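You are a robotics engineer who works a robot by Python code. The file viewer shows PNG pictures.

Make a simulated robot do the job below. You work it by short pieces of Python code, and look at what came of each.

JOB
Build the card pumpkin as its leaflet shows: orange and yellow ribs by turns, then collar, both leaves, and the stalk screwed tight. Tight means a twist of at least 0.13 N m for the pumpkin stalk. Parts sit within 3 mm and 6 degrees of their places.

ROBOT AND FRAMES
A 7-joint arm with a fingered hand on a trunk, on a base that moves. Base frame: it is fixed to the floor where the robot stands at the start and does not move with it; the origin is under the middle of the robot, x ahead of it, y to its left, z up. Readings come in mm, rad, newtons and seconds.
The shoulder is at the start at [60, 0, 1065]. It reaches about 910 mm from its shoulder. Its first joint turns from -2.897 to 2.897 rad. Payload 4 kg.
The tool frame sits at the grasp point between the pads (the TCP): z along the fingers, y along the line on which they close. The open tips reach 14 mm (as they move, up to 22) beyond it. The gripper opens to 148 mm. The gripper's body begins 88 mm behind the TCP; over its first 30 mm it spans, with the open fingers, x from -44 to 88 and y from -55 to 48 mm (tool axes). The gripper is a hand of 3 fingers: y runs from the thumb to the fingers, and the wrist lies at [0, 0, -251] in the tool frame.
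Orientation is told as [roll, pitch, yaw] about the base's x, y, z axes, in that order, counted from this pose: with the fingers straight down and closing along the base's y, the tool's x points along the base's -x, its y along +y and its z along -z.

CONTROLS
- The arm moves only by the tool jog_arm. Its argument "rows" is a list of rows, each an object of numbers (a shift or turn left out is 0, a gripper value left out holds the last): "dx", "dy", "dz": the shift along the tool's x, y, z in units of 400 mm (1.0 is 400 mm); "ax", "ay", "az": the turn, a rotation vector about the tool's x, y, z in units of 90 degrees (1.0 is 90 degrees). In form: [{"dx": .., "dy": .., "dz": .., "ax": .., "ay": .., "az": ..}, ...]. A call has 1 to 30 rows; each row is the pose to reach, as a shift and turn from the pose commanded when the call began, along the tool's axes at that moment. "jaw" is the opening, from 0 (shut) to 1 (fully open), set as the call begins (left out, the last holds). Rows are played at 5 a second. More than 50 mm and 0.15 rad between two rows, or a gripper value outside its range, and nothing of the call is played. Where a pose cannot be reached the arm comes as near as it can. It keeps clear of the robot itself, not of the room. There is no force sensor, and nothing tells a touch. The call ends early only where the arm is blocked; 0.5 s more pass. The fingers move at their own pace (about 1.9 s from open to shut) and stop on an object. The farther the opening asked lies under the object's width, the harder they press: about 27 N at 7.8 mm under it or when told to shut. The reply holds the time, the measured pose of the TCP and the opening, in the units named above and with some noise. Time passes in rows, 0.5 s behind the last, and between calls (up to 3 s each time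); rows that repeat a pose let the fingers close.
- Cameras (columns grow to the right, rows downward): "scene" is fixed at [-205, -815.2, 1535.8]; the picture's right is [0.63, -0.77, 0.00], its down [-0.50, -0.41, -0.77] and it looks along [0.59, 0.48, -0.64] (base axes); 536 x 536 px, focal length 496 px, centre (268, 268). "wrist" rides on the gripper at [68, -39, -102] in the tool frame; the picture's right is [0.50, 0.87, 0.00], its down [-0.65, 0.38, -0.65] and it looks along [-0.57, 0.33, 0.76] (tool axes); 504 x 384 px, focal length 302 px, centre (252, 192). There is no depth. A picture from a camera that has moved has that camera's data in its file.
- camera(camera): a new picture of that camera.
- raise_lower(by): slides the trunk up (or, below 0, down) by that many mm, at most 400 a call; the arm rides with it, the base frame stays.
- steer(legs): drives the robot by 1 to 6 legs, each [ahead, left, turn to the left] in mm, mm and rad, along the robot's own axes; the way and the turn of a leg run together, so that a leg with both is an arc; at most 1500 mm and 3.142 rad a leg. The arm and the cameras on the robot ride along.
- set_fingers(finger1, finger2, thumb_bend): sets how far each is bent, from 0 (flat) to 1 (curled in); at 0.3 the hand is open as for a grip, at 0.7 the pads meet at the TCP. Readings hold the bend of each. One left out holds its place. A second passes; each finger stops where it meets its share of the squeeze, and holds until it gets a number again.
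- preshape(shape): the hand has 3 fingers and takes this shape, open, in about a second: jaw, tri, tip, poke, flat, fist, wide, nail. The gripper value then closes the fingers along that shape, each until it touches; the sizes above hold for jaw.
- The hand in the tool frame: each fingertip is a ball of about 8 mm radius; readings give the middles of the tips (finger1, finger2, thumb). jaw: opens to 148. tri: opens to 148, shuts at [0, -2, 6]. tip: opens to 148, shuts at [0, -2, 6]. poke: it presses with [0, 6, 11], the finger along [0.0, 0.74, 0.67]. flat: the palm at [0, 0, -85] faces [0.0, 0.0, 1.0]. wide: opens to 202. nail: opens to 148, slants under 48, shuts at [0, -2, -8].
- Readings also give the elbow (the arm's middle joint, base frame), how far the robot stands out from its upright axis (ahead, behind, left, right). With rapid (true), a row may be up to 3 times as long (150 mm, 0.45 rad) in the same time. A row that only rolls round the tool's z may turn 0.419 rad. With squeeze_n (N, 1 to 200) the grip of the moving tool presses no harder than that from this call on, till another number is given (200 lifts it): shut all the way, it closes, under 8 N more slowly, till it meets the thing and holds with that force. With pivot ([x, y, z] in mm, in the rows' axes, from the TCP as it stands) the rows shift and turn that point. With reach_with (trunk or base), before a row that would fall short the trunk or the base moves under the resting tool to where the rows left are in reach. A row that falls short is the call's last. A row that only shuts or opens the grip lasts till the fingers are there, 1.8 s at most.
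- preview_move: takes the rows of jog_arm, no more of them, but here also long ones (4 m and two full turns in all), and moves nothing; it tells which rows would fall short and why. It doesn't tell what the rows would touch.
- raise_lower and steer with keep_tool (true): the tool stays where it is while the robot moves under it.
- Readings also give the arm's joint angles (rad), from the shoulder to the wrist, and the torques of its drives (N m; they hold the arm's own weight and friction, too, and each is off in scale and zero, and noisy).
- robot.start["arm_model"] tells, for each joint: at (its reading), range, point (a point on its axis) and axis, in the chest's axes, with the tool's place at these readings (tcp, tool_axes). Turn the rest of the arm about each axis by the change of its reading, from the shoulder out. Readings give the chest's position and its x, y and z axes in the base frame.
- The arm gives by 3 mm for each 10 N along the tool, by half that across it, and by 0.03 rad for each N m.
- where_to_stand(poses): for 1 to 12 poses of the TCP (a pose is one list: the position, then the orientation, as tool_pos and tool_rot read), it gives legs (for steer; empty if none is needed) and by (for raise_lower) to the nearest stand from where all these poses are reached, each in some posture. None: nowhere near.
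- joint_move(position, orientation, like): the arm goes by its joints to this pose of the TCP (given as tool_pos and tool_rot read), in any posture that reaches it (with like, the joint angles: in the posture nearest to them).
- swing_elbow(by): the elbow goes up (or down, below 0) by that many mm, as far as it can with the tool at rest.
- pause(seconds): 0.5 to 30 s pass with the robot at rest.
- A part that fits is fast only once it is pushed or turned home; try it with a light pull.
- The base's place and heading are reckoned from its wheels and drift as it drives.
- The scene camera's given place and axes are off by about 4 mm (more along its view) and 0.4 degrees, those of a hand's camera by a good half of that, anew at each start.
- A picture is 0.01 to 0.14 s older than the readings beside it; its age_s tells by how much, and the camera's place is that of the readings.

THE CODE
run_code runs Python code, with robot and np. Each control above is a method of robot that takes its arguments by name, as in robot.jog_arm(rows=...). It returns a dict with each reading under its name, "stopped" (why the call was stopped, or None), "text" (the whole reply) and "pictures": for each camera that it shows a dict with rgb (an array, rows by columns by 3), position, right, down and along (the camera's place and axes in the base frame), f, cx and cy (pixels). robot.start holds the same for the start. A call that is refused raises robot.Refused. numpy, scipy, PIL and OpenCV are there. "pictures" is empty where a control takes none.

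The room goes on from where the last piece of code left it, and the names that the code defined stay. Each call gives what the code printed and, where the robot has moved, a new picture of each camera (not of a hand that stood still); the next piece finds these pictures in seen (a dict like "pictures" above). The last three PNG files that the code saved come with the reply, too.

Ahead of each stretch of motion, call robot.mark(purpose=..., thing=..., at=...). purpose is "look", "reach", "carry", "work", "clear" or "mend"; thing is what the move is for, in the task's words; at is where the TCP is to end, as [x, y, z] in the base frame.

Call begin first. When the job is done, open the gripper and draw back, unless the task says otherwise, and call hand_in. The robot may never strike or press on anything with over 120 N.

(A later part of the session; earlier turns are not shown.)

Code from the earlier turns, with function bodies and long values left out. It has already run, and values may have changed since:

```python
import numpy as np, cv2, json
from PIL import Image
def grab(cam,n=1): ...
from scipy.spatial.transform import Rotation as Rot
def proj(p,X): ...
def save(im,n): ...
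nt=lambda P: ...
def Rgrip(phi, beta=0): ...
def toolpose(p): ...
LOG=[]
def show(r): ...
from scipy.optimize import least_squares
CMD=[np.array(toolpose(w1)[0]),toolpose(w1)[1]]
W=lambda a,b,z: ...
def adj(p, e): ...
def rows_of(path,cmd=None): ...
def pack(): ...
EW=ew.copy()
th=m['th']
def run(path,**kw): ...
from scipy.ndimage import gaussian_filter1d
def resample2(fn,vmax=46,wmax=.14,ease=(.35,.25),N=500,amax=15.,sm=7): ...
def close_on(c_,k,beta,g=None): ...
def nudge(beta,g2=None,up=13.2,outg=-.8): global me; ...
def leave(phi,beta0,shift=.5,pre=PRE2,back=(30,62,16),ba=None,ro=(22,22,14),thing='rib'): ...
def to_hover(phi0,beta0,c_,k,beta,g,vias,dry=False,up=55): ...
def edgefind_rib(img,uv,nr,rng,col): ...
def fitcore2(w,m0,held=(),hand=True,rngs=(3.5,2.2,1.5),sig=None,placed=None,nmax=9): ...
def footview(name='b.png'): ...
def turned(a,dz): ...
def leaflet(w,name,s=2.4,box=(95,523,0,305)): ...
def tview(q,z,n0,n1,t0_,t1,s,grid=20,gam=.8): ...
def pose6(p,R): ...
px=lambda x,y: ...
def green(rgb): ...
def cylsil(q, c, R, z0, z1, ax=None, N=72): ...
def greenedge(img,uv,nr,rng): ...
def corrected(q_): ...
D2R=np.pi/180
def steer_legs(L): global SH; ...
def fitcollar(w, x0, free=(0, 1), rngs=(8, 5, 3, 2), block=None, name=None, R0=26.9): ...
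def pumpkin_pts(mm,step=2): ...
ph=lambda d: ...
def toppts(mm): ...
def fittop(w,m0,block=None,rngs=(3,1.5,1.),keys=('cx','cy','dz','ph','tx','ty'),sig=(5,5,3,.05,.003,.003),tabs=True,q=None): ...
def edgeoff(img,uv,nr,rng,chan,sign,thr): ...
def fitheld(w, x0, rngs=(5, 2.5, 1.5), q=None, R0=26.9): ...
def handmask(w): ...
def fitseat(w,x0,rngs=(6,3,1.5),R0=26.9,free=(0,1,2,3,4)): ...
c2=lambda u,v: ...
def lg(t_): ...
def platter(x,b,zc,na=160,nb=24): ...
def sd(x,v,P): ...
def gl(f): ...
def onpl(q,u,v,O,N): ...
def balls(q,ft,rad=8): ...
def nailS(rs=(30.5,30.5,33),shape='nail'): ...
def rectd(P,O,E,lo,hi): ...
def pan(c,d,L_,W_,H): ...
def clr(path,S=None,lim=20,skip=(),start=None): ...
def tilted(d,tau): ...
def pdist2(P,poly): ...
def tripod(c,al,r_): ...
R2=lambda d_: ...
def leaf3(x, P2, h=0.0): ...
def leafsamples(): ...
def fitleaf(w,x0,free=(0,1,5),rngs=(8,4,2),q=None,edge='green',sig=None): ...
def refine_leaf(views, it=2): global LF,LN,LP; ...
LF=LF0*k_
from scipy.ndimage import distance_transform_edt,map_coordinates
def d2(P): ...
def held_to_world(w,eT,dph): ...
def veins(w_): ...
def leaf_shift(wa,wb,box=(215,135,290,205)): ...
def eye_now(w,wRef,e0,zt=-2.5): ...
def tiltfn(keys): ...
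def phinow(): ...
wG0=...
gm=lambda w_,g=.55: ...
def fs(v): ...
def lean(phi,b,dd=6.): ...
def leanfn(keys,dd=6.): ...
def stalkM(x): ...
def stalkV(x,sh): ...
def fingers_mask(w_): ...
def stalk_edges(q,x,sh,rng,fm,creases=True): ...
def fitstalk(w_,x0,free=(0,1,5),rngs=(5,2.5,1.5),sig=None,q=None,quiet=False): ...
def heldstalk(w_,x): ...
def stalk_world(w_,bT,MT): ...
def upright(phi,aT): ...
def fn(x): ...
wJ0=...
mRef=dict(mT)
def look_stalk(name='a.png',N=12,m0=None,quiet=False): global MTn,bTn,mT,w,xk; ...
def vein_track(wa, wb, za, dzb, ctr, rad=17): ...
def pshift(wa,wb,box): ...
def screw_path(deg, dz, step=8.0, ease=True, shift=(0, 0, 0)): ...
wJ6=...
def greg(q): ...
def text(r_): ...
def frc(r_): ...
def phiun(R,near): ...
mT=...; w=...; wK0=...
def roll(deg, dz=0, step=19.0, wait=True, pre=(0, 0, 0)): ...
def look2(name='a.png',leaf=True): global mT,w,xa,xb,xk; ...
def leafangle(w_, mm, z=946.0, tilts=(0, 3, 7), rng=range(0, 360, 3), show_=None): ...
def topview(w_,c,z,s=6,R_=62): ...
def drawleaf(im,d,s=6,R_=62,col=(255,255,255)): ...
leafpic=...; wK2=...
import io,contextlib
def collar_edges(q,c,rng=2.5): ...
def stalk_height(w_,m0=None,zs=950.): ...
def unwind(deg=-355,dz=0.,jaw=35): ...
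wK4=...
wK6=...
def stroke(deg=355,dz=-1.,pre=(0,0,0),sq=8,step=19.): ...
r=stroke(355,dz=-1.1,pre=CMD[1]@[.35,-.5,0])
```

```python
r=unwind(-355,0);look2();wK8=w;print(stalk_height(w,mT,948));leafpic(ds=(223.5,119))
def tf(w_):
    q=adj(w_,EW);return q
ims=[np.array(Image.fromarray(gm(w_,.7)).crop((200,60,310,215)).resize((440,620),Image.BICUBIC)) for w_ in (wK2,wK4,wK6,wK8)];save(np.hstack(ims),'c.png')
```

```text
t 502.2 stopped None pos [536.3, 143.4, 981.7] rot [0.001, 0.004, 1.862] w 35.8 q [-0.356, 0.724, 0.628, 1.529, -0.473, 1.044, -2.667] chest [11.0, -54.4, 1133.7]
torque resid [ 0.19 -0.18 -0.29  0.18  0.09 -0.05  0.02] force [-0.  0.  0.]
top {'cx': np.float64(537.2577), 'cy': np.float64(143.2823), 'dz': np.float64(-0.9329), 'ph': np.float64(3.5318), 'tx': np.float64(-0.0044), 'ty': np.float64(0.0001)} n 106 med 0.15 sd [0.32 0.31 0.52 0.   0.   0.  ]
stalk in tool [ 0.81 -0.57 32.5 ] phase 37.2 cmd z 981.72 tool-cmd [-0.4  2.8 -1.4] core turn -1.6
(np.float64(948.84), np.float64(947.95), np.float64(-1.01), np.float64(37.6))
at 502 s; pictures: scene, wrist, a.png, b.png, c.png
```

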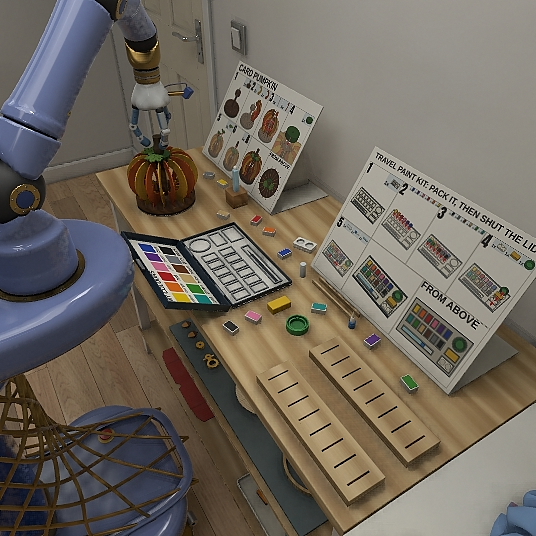

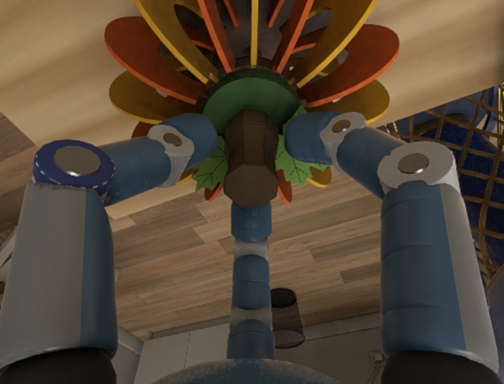

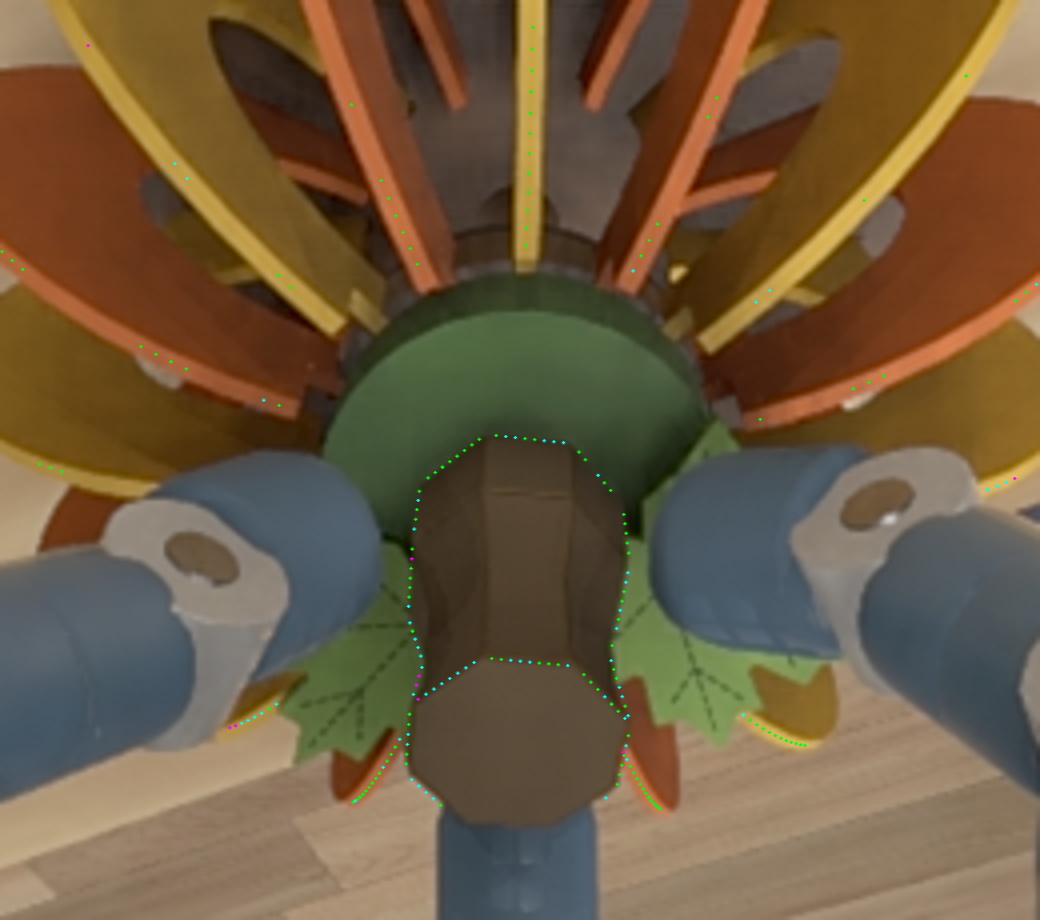

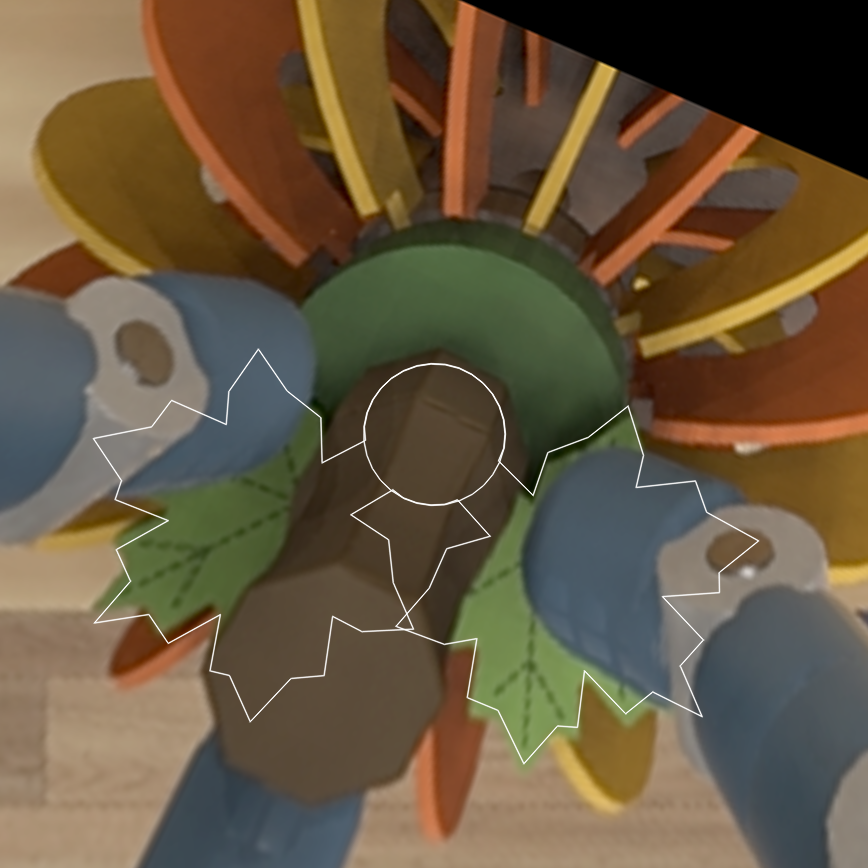

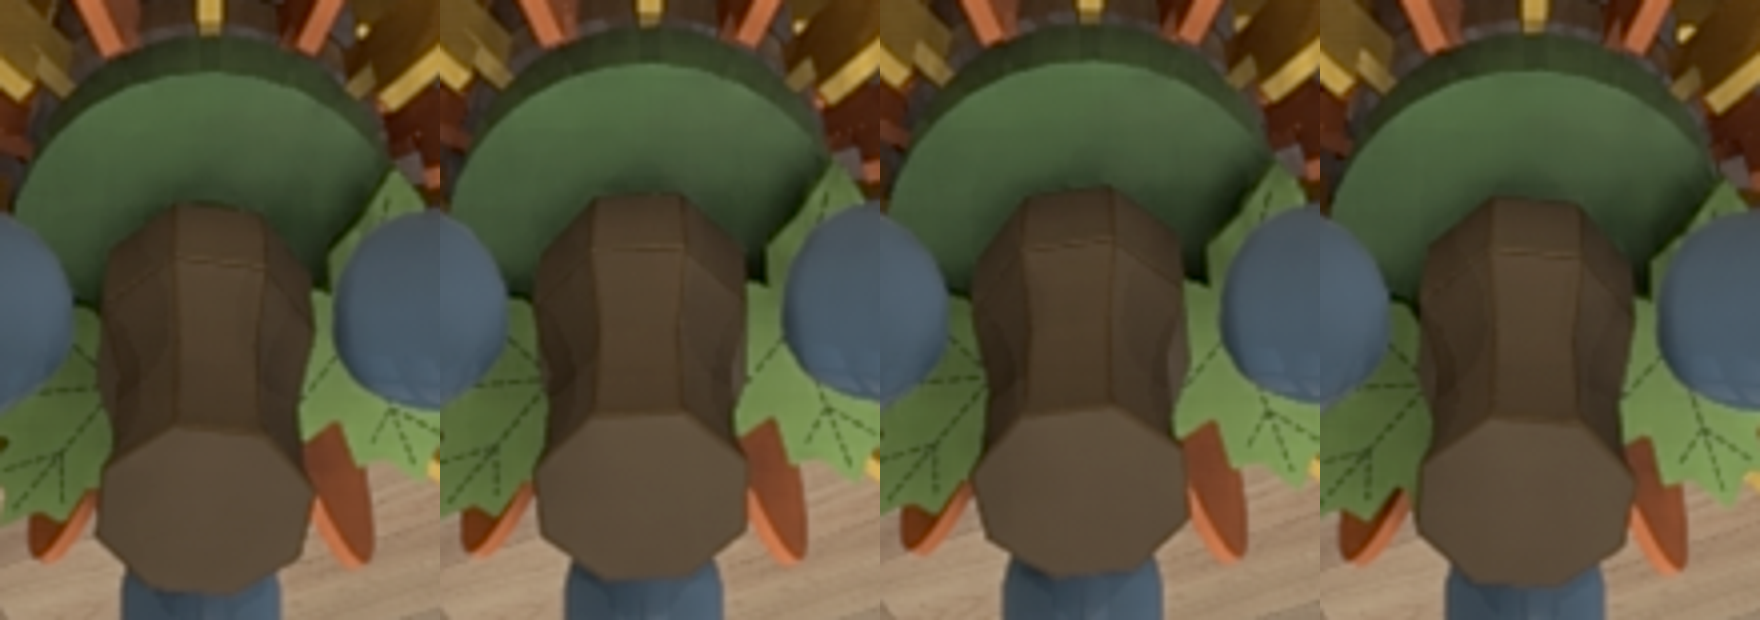

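```python
xT,_=fitleaf(wG0,np.r_[W(715.15,-58.59,801.9),0,0,th-1.5*D2R],free=(0,1,5))
g_=np.arange(12,56,.35);gy=np.arange(-24,24,.35);TX,TY=np.meshgrid(g_,gy);TP=np.c_[TX.ravel(),TY.ravel()];TP=TP[pdist2(TP,LF)<-1.6]
smp=lambda im,q,P,o=1:map_coordinates(im,(proj(q,P)-.5).T[::-1],order=o)
TV=smp(veins(wG0),adj(wG0,EW),leaf3(xT,TP),3)
def leafpose(c,v):
    # v: angle, droop, roll, eye top z, dx, dy
    M=Rot.from_rotvec([0,0,th+v[0]*D2R]).as_matrix()@Rot.from_rotvec([v[2]*D2R,v[1]*D2R,0]).as_matrix();return np.r_[c[:2]+v[4:6],v[3]+c[2]],M
def fitveins(w_,mm,d0,z0,droops=(0,),sig=(20,6,1.5,1.,.4,.4),dr=8):
    q=adj(w_,EW);c=np.array([mm['cx']+135*mm['tx'],mm['cy']+135*mm['ty'],mm['dz']]);B=veins(w_)
    cc=cv2.GaussianBlur(w_['rgb'],(0,0),.8).astype(float);gmk=cv2.erode(cv2.morphologyEx(((green(cc)>.05)&(cc[...,2]<.72*cc[...,0])).astype(np.uint8),cv2.MORPH_CLOSE,np.ones((3,3),np.uint8)),np.ones((5,5),np.uint8)).astype(float)
    X=lambda v,P:(lambda O,M:O+P@M[:,:2].T)(*leafpose(c,v));Bs=gaussian_filter1d(gaussian_filter1d(B,.8,0),.8,1);best=None
    for dp in droops:
        for d_ in np.arange(d0-dr,d0+dr+.1,1.):
            v=np.array([d_,dp,0,z0+dp*.175,0,0.]);P=X(v,TP);ok=smp(gmk,q,P)>.99
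            if ok.sum()<300: continue
            cc_=np.corrcoef(smp(Bs,q,P[ok]),TV[ok])[0,1]
            if best is None or cc_>best[0]: best=(cc_,v)
    if best is None: return None
    v0=best[1];v=v0.copy()
    for it in range(2):
        ok=smp(gmk,q,X(v,TP))>.99
        def f(u):
            pr=(u[:6]-v0)/np.array(sig);pr[3]=(u[3]-z0-u[1]*.175)/sig[3];return np.r_[(smp(B,q,X(u[:6],TP[ok]),3)*u[6]-TV[ok])/.15,pr]
        s=least_squares(f,np.r_[v,1],diff_step=None,x_scale=[1,1,1,1,.5,.5,.1]);v=s.x[:6]
    sd_=np.sqrt(np.diag(np.linalg.inv(s.jac.T@s.jac)))
    return v.round(2),sd_[:4].round(2),int(ok.sum()),round(np.corrcoef(smp(B,q,X(v,TP[ok]),3),TV[ok])[0,1],2)
def core_of(w_,m0=None):
    with contextlib.redirect_stdout(io.StringIO()): return fittop(w_,{**(m0 or mRef),'tx':0,'ty':0},rngs=(5,3,1.5,1),sig=(5,5,.7,.2,.001,.001),tabs=False)[0]
np.set_printoptions(suppress=True,linewidth=200)
for nm,w_,d2_,d1_ in (('J0',wJ0,255,123),('J6',wJ6,255,123),('K0',wK0,255,123),('K2',wK2,227,121),('K4',wK4,226,120),('K6',wK6,226,120),('K8',wK8,224,119)):
    mm=core_of(w_);print(nm,round(np.degrees(mm['ph']-mRef['ph']),1),'upper',fitveins(w_,mm,d2_,946.1,droops=(0,2,4,6,8)),'lower',fitveins(w_,mm,d1_,944.1))
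```

```text
leaf [715.14 -58.58 801.9 ] tilt [0. 0.] d -1.5 164 0.3
J0 0.0 upper (array([254.56,   8.84,   0.15, 949.02,  -0.05,   0.21]), array([0.11, 0.11, 0.05, 0.17]), 7256, np.float64(0.96)) lower (array([123.91,   0.02,   0.18, 943.58,  -0.12,  -0.05]), array([0.15, 0.05, 0.08, 0.14]), 2564, np.float64(0.92))
J6 -0.7 upper (array([254.77,   8.02,  -0.28, 948.28,   0.02,   0.48]), array([0.04, 0.12, 0.04, 0.08]), 7751, np.float64(0.95)) lower None
K0 -0.1 upper (array([253.73,   7.52,   0.21, 947.88,  -0.05,  -0.  ]), array([0.15, 0.15, 0.12, 0.2 ]), 3638, np.float64(0.97)) lower (array([123.73,   0.  ,  -0.01, 943.93,  -0.01,  -0.02]), array([0.12, 0.05, 0.06, 0.12]), 1502, np.float64(0.94))
K2 -0.3 upper (array([227.76,   2.56,   0.77, 946.61,  -0.28,  -0.11]), array([0.15, 0.19, 0.12, 0.22]), 690, np.float64(0.9)) lower (array([120.33,   0.03,  -0.07, 944.32,  -0.06,  -0.  ]), array([0.11, 0.06, 0.14, 0.15]), 1610, np.float64(0.94))
K4 -0.9 upper (array([226.86,   0.07,   0.3 , 945.62,  -0.2 ,  -0.03]), array([0.11, 0.1 , 0.15, 0.13]), 1134, np.float64(0.94)) lower (array([119.81,   0.01,   0.04, 944.36,  -0.03,  -0.  ]), array([0.11, 0.06, 0.32, 0.15]), 1646, np.float64(0.96))
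K6 -1.1 upper (array([226.44,   0.04,   0.28, 946.92,  -0.09,  -0.17]), array([0.12, 0.09, 0.1 , 0.14]), 1034, np.float64(0.97)) lower (array([119.6 ,  -0.01,  -0.07, 944.27,  -0.01,   0.02]), array([0.12, 0.06, 0.4 , 0.15]), 1572, np.float64(0.95))
K8 -1.5 upper (array([223.64,   0.  ,  -0.02, 946.5 ,   0.  ,   0.01]), array([0.1 , 0.05, 0.09, 0.13]), 1175, np.float64(0.98)) lower (array([117.44,  -0.02,  -0.12, 944.12,  -0.01,  -0.01]), array([0.11, 0.06, 0.19, 0.14]), 1679, np.float64(0.95))
at 502 s; pictures: none, as the robot has not moved
```

```python
_v0=veins
def veins(w_): return _v0(w_).astype(np.float64)
for nm,w_,d2_,d1_ in (('J0',wJ0,255,123),('J6',wJ6,255,123),('K0',wK0,255,123),('K2',wK2,227,121),('K4',wK4,226,120),('K6',wK6,226,120),('K8',wK8,224,119)):
    mm=core_of(w_);print(nm,round(np.degrees(mm['ph']-mRef['ph']),1),'upper',*fitveins(w_,mm,d2_,946.3,droops=(0,2,4,6,8),sig=(20,6,1.,.4,.3,.3)),'lower',fitveins(w_,mm,d1_,944.1,sig=(20,1,1.,.4,.3,.3)))
```

```text
J0 0.0 upper [254.59   8.88  -0.02 948.07  -0.46   0.44] [0.13 0.49 0.38 0.36] 7300 0.96 lower (array([123.61,   0.41,   0.37, 944.11,  -0.23,  -0.19]), array([0.37, 0.6 , 0.83, 0.37]), 2554, np.float64(0.92))
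J6 -0.7 upper [254.92   8.74  -0.89 948.03   0.17   0.63] [0.14 0.57 0.49 0.27] 7791 0.96 lower None
K0 -0.1 upper [253.73   7.93   0.23 947.83  -0.19   0.04] [0.23 0.58 0.58 0.39] 3640 0.97 lower (array([123.53,   0.07,   0.07, 944.08,  -0.11,  -0.07]), array([0.41, 0.61, 0.78, 0.37]), 1503, np.float64(0.95))
K2 -0.3 upper [227.78   4.46   0.37 947.36  -0.41  -0.06] [0.36 1.01 0.85 0.46] 695 0.93 lower (array([120.08,   0.01,   0.02, 944.27,  -0.24,  -0.02]), array([0.37, 0.61, 0.95, 0.38]), 1607, np.float64(0.95))
K4 -0.9 upper [226.83   2.64   0.47 946.97  -0.25   0.01] [0.33 0.93 0.82 0.44] 1141 0.97 lower (array([119.74,   0.12,  -0.01, 944.28,  -0.13,   0.06]), array([0.35, 0.58, 0.94, 0.37]), 1652, np.float64(0.96))
K6 -1.1 upper [226.4   -0.08   0.14 946.5   -0.29  -0.09] [0.29 1.02 0.83 0.46] 1041 0.97 lower (array([119.4 ,  -0.07,   0.05, 944.21,  -0.15,   0.01]), array([0.35, 0.59, 0.95, 0.37]), 1565, np.float64(0.95))
K8 -1.5 upper [223.56  -0.07   0.24 946.37  -0.09   0.01] [0.41 0.99 0.93 0.45] 1171 0.98 lower (array([117.43,   0.05,   0.07, 944.14,  -0.03,   0.  ]), array([0.36, 0.59, 0.95, 0.37]), 1679, np.float64(0.95))
at 502 s; pictures: none, as the robot has not moved
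```

```python
def contact_angle(P,rho):
    # the leaf angle at which a tip at P (rod frame, n/t) just touches the leaf's clockwise side
    a=np.degrees(np.arctan2(P[1],P[0]));ds=np.arange(a+90,a,-.1)
    dist=pdist2(np.array([R2(-d_)@P for d_ in ds]),LF);return ds[np.argmax(dist<rho)]%360
ct=-1.5;T2,T1=253.4+ct+2,123.4+ct+1.5;L2,L1=223.6,117.4
for rf in (42,44,46,48):
    def tips(v): return v[:2]+rf*np.array([[np.cos(a*D2R),np.sin(a*D2R)] for a in (v[2]-30,v[2]-150,v[2]+90)])
    best=None
    for mid in (143,):
        for o in np.arange(0,9,.5):
            for f_ in np.arange(226,246,1.):
                v=np.r_[-o*np.cos(mid*D2R),-o*np.sin(mid*D2R),f_];T_=tips(v);e=(contact_angle(T_[0],7.3)-T2,contact_angle(T_[1],5.9)-T1) if abs(np.degrees(np.arctan2(T_[0,1],T_[0,0]))%360-208)<7 else (99,99)
                if best is None or np.hypot(*e)<best[0]: best=(np.hypot(*e),v,e)
    v=best[1];T_=tips(v)
    cl=[(b,pdist2(T_@R2(-b).T@R2(-L2).T,LF).round(1).tolist(),pdist2(T_@R2(-b).T@R2(-L1).T,LF).round(1).tolist()) for b in (34,37,40)]
    print(rf,v.round(1),np.round(best[2],1),np.linalg.norm(T_,axis=1).round(1),cl)
```

```text
42 [  2.8  -2.1 233. ] [-0.2 -0.5] [40.4 40.4 45.5] [(34, [9.8, 30.3, 18.7], [12.4, 16.2, 35.4]), (37, [11.7, 30.3, 18.2], [11.5, 17.4, 35.4]), (40, [12.4, 30.3, 17.8], [9.5, 18.6, 35.4])]
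44 [  2.8  -2.1 235. ] [-0.2 -0.4] [42.5 42.2 47.5] [(34, [9.6, 32.2, 21.1], [14.6, 17.1, 37.4]), (37, [11.4, 32.2, 20.4], [13.6, 18.1, 37.4]), (40, [13.4, 32.2, 20.0], [11.7, 19.2, 37.4])]
46 [  3.2  -2.4 239. ] [ 0.4 -0.1] [44.5 43.8 50. ] [(34, [8.5, 33.7, 24.4], [17.2, 17.4, 39.9]), (37, [10.0, 33.7, 23.6], [16.8, 18.2, 39.9]), (40, [11.7, 33.7, 23.0], [15.7, 19.2, 39.9])]
48 [  2.8  -2.1 241. ] [-0.9  0.8] [46.8 45.9 51.5] [(34, [10.0, 35.9, 26.3], [19.6, 18.8, 41.4]), (37, [11.2, 35.8, 25.5], [19.2, 19.5, 41.4]), (40, [12.6, 35.8, 24.8], [17.9, 20.3, 41.4])]
at 502 s; pictures: none, as the robot has not moved
```

```python
AXc=CMD[0]+CMD[1]@np.array([.3,-.2,0]);offF=np.array([2.8,-2.1]);phF=233.;zP=956.
def sweep(b,z=zP):
    o=R2(-b)@offF;return np.r_[AXc[:2],z]+W(o[0],o[1],0),Rgrip(ph(phF-b))
f0=phiun(CMD[1],306);p0=CMD[0].copy();pS,RS_=sweep(38);print(f0)
keys=[(p0,f0,0),(p0*.4+pS*.6+[0,0,14.5],f0-65,0),(pS+[0,0,15],phF-38+4,0),(pS+[0,0,6],phF-38,0),(pS,phF-38,0)]
path=[(p0,CMD[1].copy())]+resample2(tiltfn(keys),vmax=16,wmax=.26,ease=(.6,.3),sm=2);print([(round(p_[2],1),round(phiun(R_,250))) for p_,R_ in path])
txt=robot.preview_move(rows=rows_of(path))['text'].split('\n')[0];print(txt)
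if txt.startswith('every row'):
    robot.mark(purpose='mend',thing='leaves',at=[float(x) for x in sweep(0)[0]])
    r=run(path,jaw=68/148);show(r);print(r['fingertips']);frc(r)
    def look3(d2_,d1_,name='a.png'):
        global w,mT,vU,vL
        w=grab('wrist',12);mT=core_of(w,mT);p,R=toolpose(w);ct=np.degrees(mT['ph']-mRef['ph']);c=np.array([mT['cx']+135*mT['tx'],mT['cy']+135*mT['ty'],mT['dz']])
        vU=fitveins(w,mT,d2_,946.3,sig=(20,3,1.,.4,.3,.3));vL=fitveins(w,mT,d1_,944.1,sig=(20,1,1.,.4,.3,.3));print('core turn',ct.round(1),'upper',vU,'\nlower',vL)
        ft=p+np.array(LOG[-1]['fingertips'])@R.T-c;print('tips',[(round(np.hypot(*nt(f)[:2]),1),round(np.degrees(np.arctan2(nt(f)[1],nt(f)[0]))%360,1),round(f[2]-8,1)) for f in ft])
        im=topview(w,c,945.5+mT['dz'],s=7);drawleaf(im,253.4+ct,s=7);drawleaf(im,123.4+ct,s=7);save(im,name)
    look3(223.6,117.4);wL0=w
```

```text
306.16939191033316
[(np.float64(981.7), 306), (np.float64(981.7), 298), (np.float64(981.6), 283), (np.float64(981.4), 269), (np.float64(981.1), 254), (np.float64(980.7), 240), (np.float64(979.4), 225), (np.float64(976.2), 211), (np.float64(969.6), 198), (np.float64(960.7), 195), (np.float64(956.0), 195)]
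every row is in reach
t 505.2 stopped None pos [535.8, 138.2, 956.9] rot [-0.001, -0.001, -0.079] w 68.5 q [-0.623, 0.681, 0.204, 1.557, -0.161, 0.92, -0.949] chest [11.0, -54.5, 1133.7]
[[35.9, 21.2, 6.1], [-36.3, 20.9, 5.6], [-0.3, -41.8, 5.9]]
torque resid [-0.25  0.52  0.15 -0.35 -0.07 -0.05 -0.02] force [-0.3 -0.3  0.7]
core turn -1.6 upper (array([223.55,   0.3 ,  -0.28, 946.13,   1.43,  -0.02]), array([0.12, 0.32, 0.33, 0.19]), 7769, np.float64(0.94)) 
lower (array([117.16,   0.27,   0.29, 944.25,   1.04,  -0.21]), array([0.12, 0.27, 0.26, 0.27]), 6162, np.float64(0.96))
tips [(np.float64(38.9), np.float64(168.6), np.float64(941.1)), (np.float64(41.1), np.float64(39.5), np.float64(941.7)), (np.float64(45.7), np.float64(286.7), np.float64(941.3))]
at 505 s; pictures: scene, wrist, a.png
```

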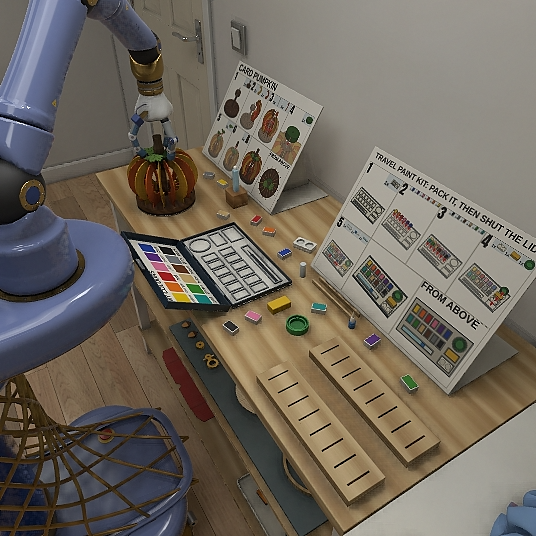

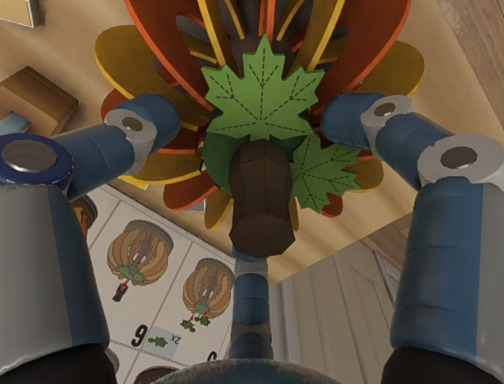

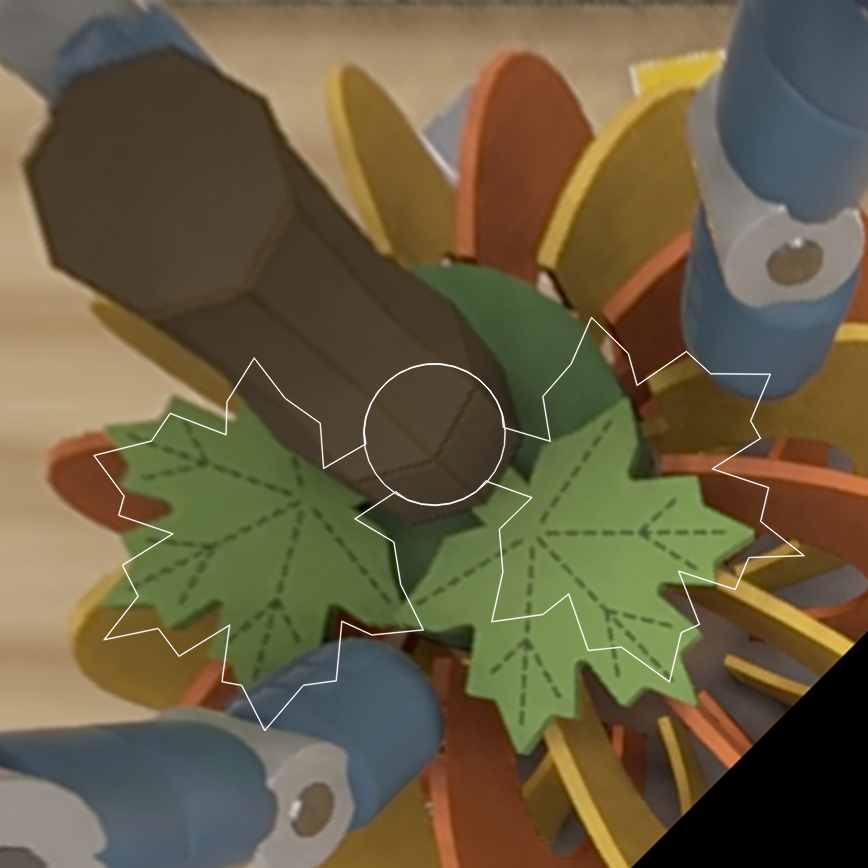

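```python
r=run([sweep(b) for b in (34,30,26,23)]);show(r);print(r['fingertips']);frc(r);look3(229,117.4);wL1=w
```

```text
t 506.3 stopped None pos [538.6, 139.3, 955.8] rot [0.0, 0.002, 0.184] w 68.9 q [-0.581, 0.693, 0.267, 1.548, -0.211, 0.93, -1.176] chest [11.0, -54.4, 1133.7]
[[36.5, 22.4, 6.0], [-36.3, 20.9, 5.6], [-0.3, -41.8, 5.9]]
torque resid [ 0.53  0.06 -0.02  0.13 -0.08 -0.02 -0.02] force [-0.3  0.4  0.2]
core turn -1.6 upper (array([224.86,   0.16,  -0.14, 946.46,   1.05,  -0.05]), array([0.11, 0.31, 0.32, 0.19]), 7750, np.float64(0.94)) 
lower (array([117.85,  -0.03,   0.  , 944.3 ,   0.9 ,   0.01]), array([0.14, 0.28, 0.27, 0.27]), 5574, np.float64(0.96))
tips [(np.float64(40.6), np.float64(181.4), np.float64(941.5)), (np.float64(41.2), np.float64(55.8), np.float64(942.0)), (np.float64(44.8), np.float64(301.4), np.float64(941.6))]
at 507 s; pictures: scene, wrist, a.png
```

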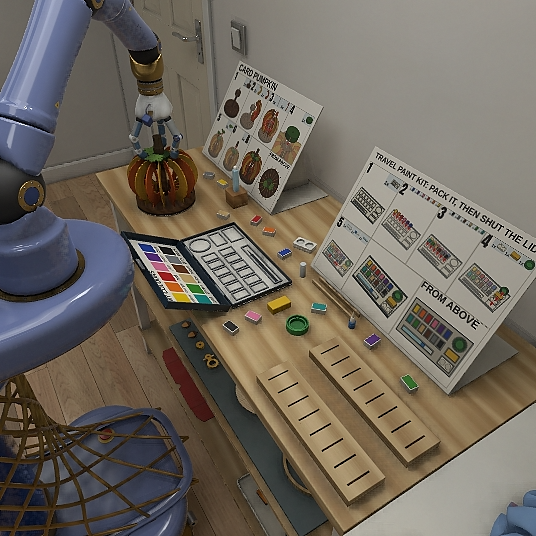

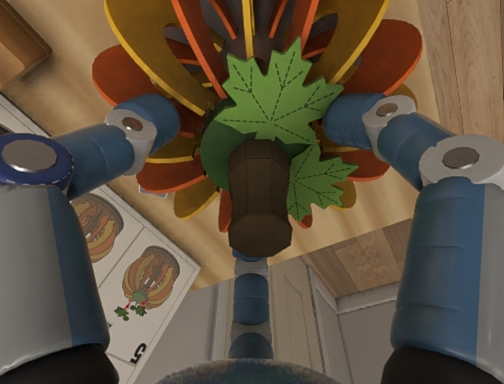

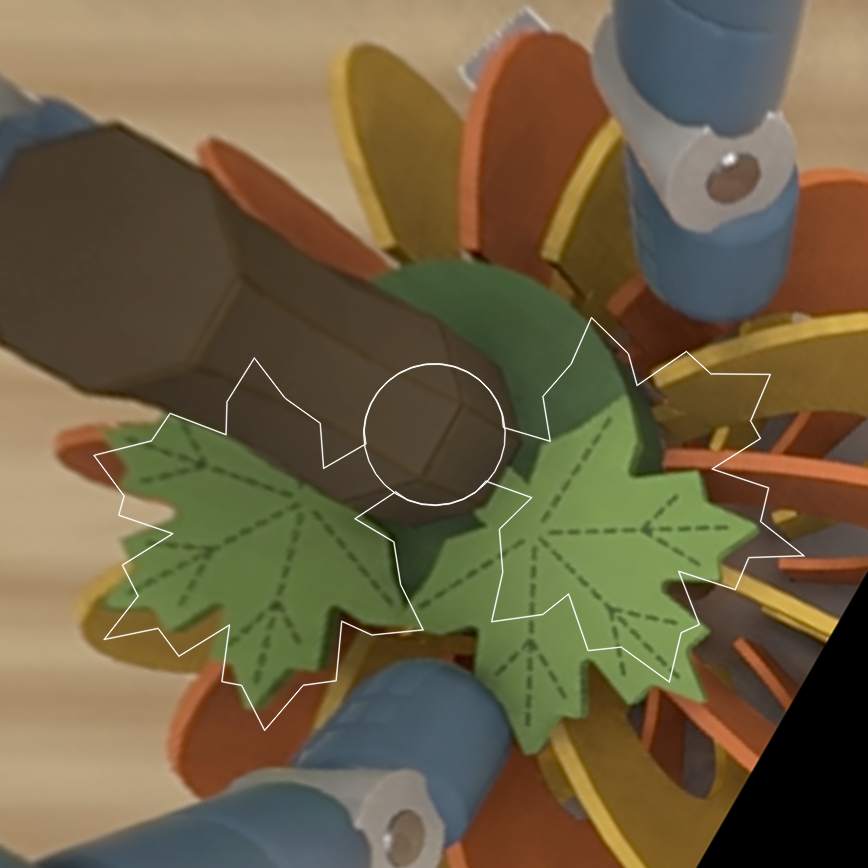

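```python
r=run([sweep(b) for b in (20,17,14)]);show(r);print(r['fingertips']);frc(r);look3(231,119);wL2=w
print('stalk phase',stalk_height(w,mT,948))
```

```text
t 508.0 stopped None pos [537.3, 138.9, 957.0] rot [0.002, 0.004, 0.342] w 69.1 q [-0.552, 0.698, 0.307, 1.543, -0.239, 0.941, -1.316] chest [10.9, -54.5, 1133.7]
[[36.8, 22.1, 4.6], [-36.3, 20.9, 5.6], [-0.3, -41.8, 5.9]]
torque resid [ 0.48  0.88 -0.19 -0.06 -0.17 -0.07 -0.05] force [-0.8  0.4  1.6]
core turn -1.5 upper (array([227.71,   0.15,   0.02, 946.24,   1.11,   0.17]), array([0.11, 0.33, 0.33, 0.2 ]), 7363, np.float64(0.94)) 
lower (array([120.09,   0.18,   0.26, 944.46,   1.03,   0.2 ]), array([0.17, 0.29, 0.34, 0.29]), 4820, np.float64(0.97))
tips [(np.float64(40.7), np.float64(191.6), np.float64(943.7)), (np.float64(41.0), np.float64(64.6), np.float64(942.5)), (np.float64(45.1), np.float64(310.5), np.float64(942.2))]
stalk phase (np.float64(947.57), np.float64(947.57), np.float64(-0.1), np.float64(38.6))
at 509 s; pictures: scene, wrist, a.png
```

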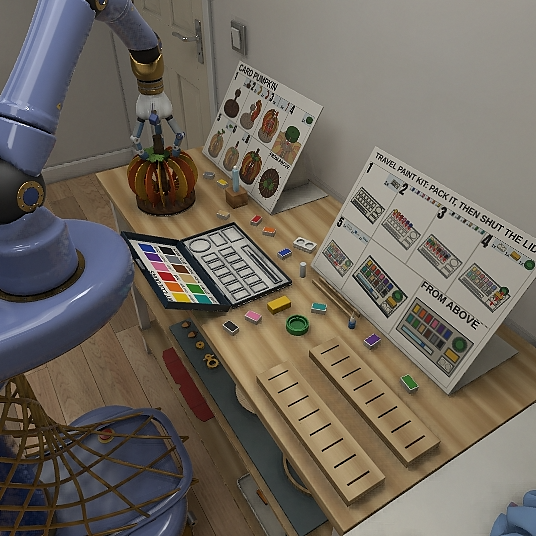

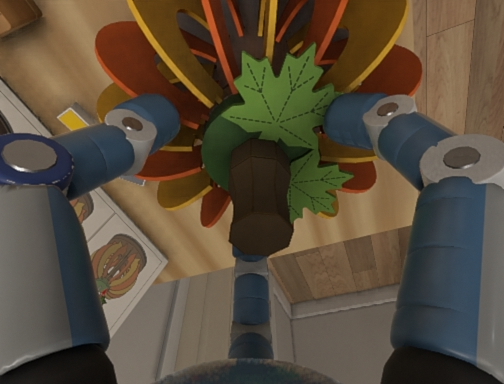

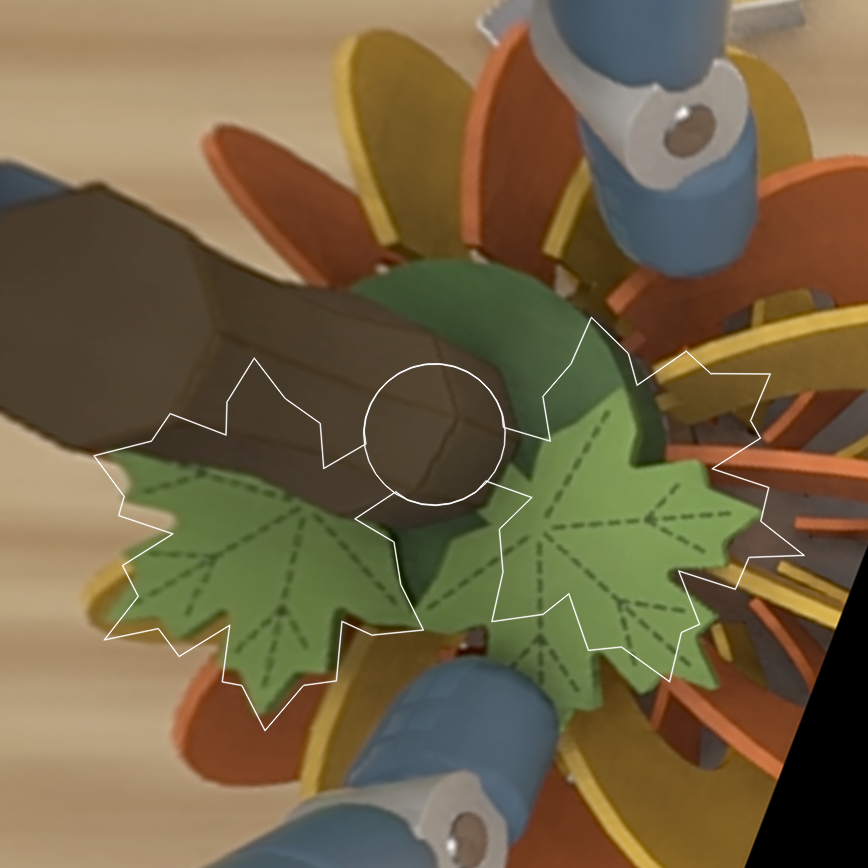

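```python
p0=CMD[0].copy();f0=phiun(CMD[1],219);pG=np.r_[AXc[:2],981.7]
keys=[(p0,f0,0),(sweep(22,zP+2)[0],f0-8,0),(sweep(30,zP+12)[0],f0-16,0),(pG,f0-22,0)]
path=resample2(tiltfn(keys),vmax=14,wmax=.14,ease=(.6,.5),sm=2);print([(round(p_[2],1),round(phiun(R_,250))) for p_,R_ in path])
robot.mark(purpose='mend',thing='stalk',at=[float(x) for x in pG])
r=run(path);show(r)
path=roll(-90,+.25,step=12)
r=run(path,jaw=0,squeeze_n=16);show(r);print(r['fingertips']);frc(r);look3(232,123);wL3=w;print('stalk',stalk_height(w,mT,948))
```

```text
[(np.float64(956.8), 214), (np.float64(962.9), 206), (np.float64(975.0), 200), (np.float64(981.7), 197)]
t 510.1 stopped None pos [536.2, 142.3, 980.6] rot [-0.002, -0.001, -0.046] w 68.7 q [-0.639, 0.648, 0.194, 1.522, -0.143, 0.988, -0.991] chest [11.1, -54.5, 1133.5]
t 514.4 stopped None pos [538.5, 142.1, 980.6] rot [-0.002, 0.0, 1.527] w 16.2 q [-0.393, 0.709, 0.565, 1.527, -0.422, 1.028, -2.365] chest [11.1, -54.2, 1133.5]
[[14.9, 7.7, 6.1], [-14.7, 8.1, 6.2], [-0.4, -15.1, 6.7]]
torque resid [ 1.43 -1.27 -0.42 -0.34 -0.27  0.25 -0.02] force [-0.1  1.9 -2.5]
core turn -1.2 upper (array([228.92,  -0.3 ,   0.1 , 946.3 ,   0.01,   0.02]), array([0.41, 0.95, 0.8 , 0.43]), 1941, np.float64(0.97)) 
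lower None
tips [(np.float64(15.9), np.float64(261.4), np.float64(967.1)), (np.float64(16.9), np.float64(132.9), np.float64(967.0)), (np.float64(15.9), np.float64(20.7), np.float64(966.5))]
stalk (np.float64(949.02), np.float64(947.86), np.float64(1.01), np.float64(37.9))
at 514 s; pictures: scene, wrist, a.png
```

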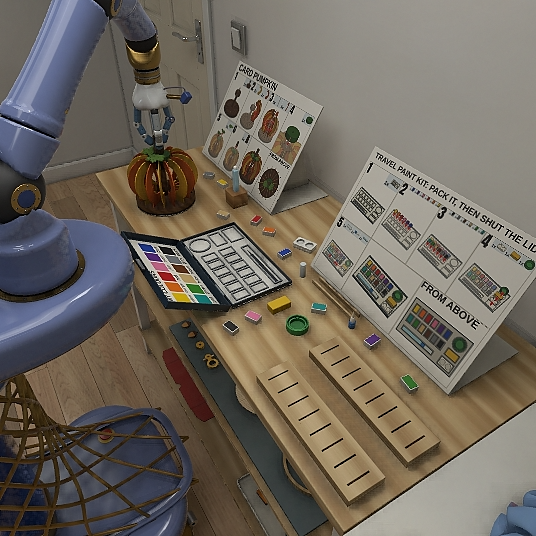

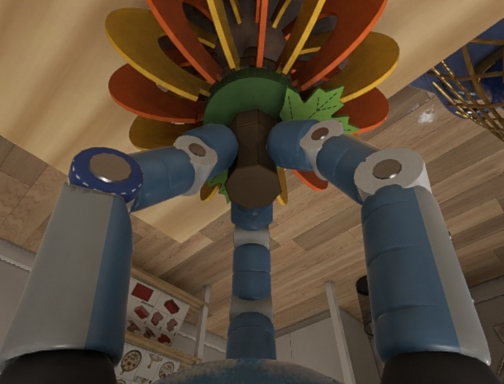

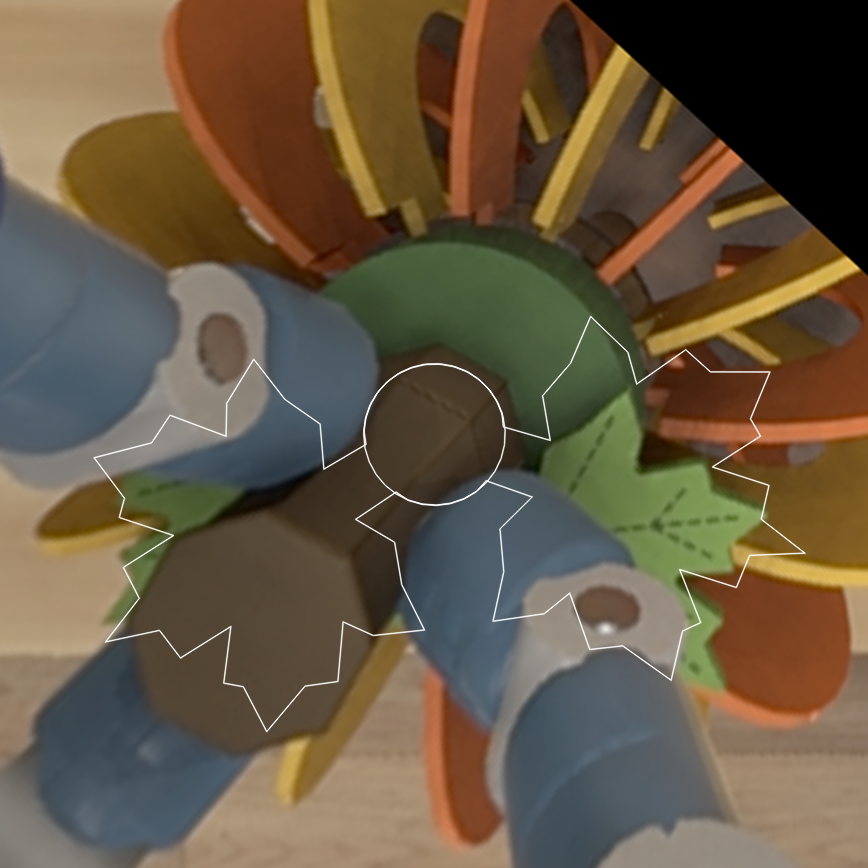

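```python
f0=phiun(CMD[1],287);p0=CMD[0].copy();zP=955.7;pS,RS_=sweep(31,zP)
keys=[(p0,f0,0),(p0*.4+pS*.6+[0,0,14.5],f0-50,0),(pS+[0,0,15],phF-31+4,0),(pS+[0,0,6],phF-31,0),(pS,phF-31,0)]
path=[(p0,CMD[1].copy())]+resample2(tiltfn(keys),vmax=16,wmax=.26,ease=(.6,.3),sm=2)+[sweep(b,zP) for b in (28,24,20,16,12)];print([(round(p_[2],1),round(phiun(R_,250))) for p_,R_ in path])
txt=robot.preview_move(rows=rows_of(path))['text'].split('\n')[0];print(txt)
if txt.startswith('every row'):
    robot.mark(purpose='mend',thing='leaves',at=[float(x) for x in sweep(0,zP)[0]])
    r=run(path,jaw=68/148);show(r);print(r['fingertips']);frc(r);look3(235,122);wL4=w;print('stalk',stalk_height(w,mT,948))
```

```text
[(np.float64(982.0), 287), (np.float64(981.9), 278), (np.float64(981.7), 263), (np.float64(981.2), 248), (np.float64(980.4), 234), (np.float64(977.3), 219), (np.float64(969.9), 205), (np.float64(960.5), 202), (np.float64(955.7), 202), (np.float64(955.7), 205), (np.float64(955.7), 209), (np.float64(955.7), 213), (np.float64(955.7), 217), (np.float64(955.7), 221)]
every row is in reach
t 518.9 stopped None pos [537.2, 139.4, 956.6] rot [-0.001, 0.004, 0.372] w 67.6 q [-0.567, 0.696, 0.288, 1.543, -0.229, 0.939, -1.353] chest [11.5, -54.7, 1134.9]
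[[37.3, 21.2, 5.6], [-35.6, 20.5, 5.4], [0.0, -42.4, 5.3]]
torque resid [-0.02  0.01  0.03 -0.35  0.05  0.12  0.03] force [ 0.3  0.1 -0.5]
core turn -1.3 upper (array([239.52,   0.15,   0.  , 945.9 ,   1.43,   0.61]), array([0.11, 0.31, 0.32, 0.19]), 7800, np.float64(0.95)) 
lower (array([122.29,   0.35,   0.54, 944.45,   1.28,   0.2 ]), array([0.17, 0.28, 0.33, 0.29]), 4840, np.float64(0.95))
tips [(np.float64(40.2), np.float64(194.0), np.float64(940.7)), (np.float64(41.0), np.float64(66.2), np.float64(940.7)), (np.float64(45.4), np.float64(312.8), np.float64(940.9))]
stalk (np.float64(946.62), np.float64(947.54), np.float64(1.47), np.float64(38.2))
at 519 s; pictures: scene, wrist, a.png
```

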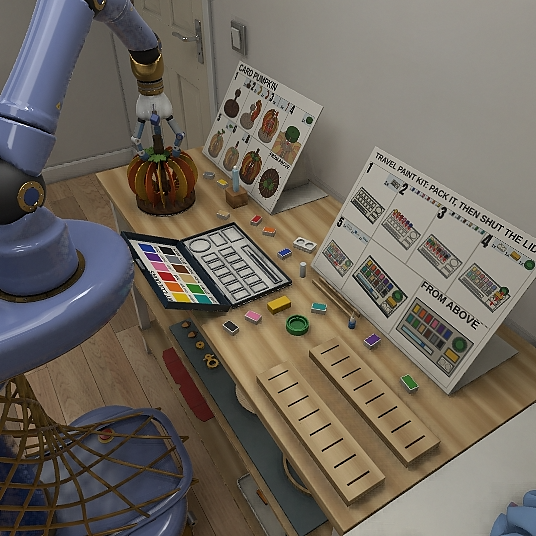

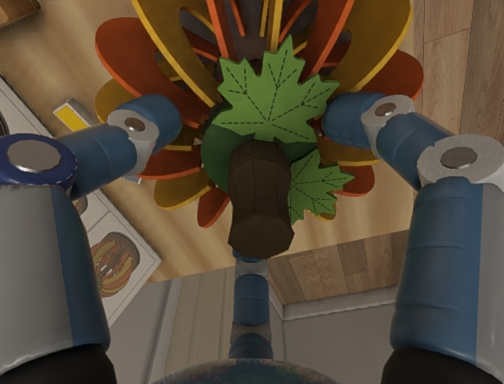

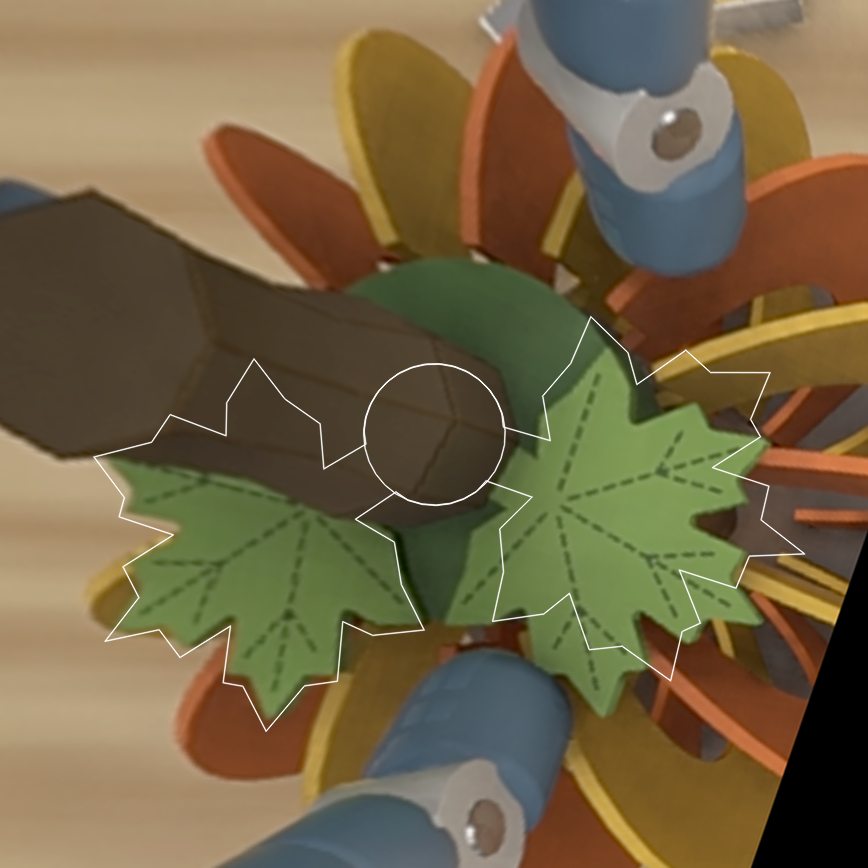

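```python
r=run([sweep(b,zP) for b in (8,4,0,-2.8)]);show(r);print(r['fingertips']);frc(r);look3(254,124);wL5=w;print('stalk',stalk_height(w,mT,948))
```

```text
t 519.9 stopped None pos [539.1, 140.9, 955.2] rot [-0.003, 0.007, 0.63] w 67.6 q [-0.527, 0.709, 0.349, 1.538, -0.279, 0.951, -1.576] chest [11.5, -54.8, 1134.9]
[[37.3, 21.2, 5.6], [-35.6, 20.5, 5.4], [0.0, -42.4, 5.3]]
torque resid [ 0.47  0.59  0.44 -0.35 -0.07  0.12  0.01] force [0.  0.3 0.4]
core turn -1.3 upper (array([255.79,   0.3 ,  -0.2 , 946.42,   0.58,   0.36]), array([0.12, 0.32, 0.33, 0.19]), 7772, np.float64(0.95)) 
lower (array([126.78,  -0.19,   0.36, 944.31,   0.96,   0.29]), array([0.21, 0.32, 0.44, 0.31]), 3767, np.float64(0.96))
tips [(np.float64(40.4), np.float64(210.4), np.float64(941.4)), (np.float64(39.9), np.float64(80.3), np.float64(941.3)), (np.float64(46.3), np.float64(326.7), np.float64(941.6))]
stalk (np.float64(947.98), np.float64(947.82), np.float64(1.04), np.float64(37.8))
at 520 s; pictures: scene, wrist, a.png
```

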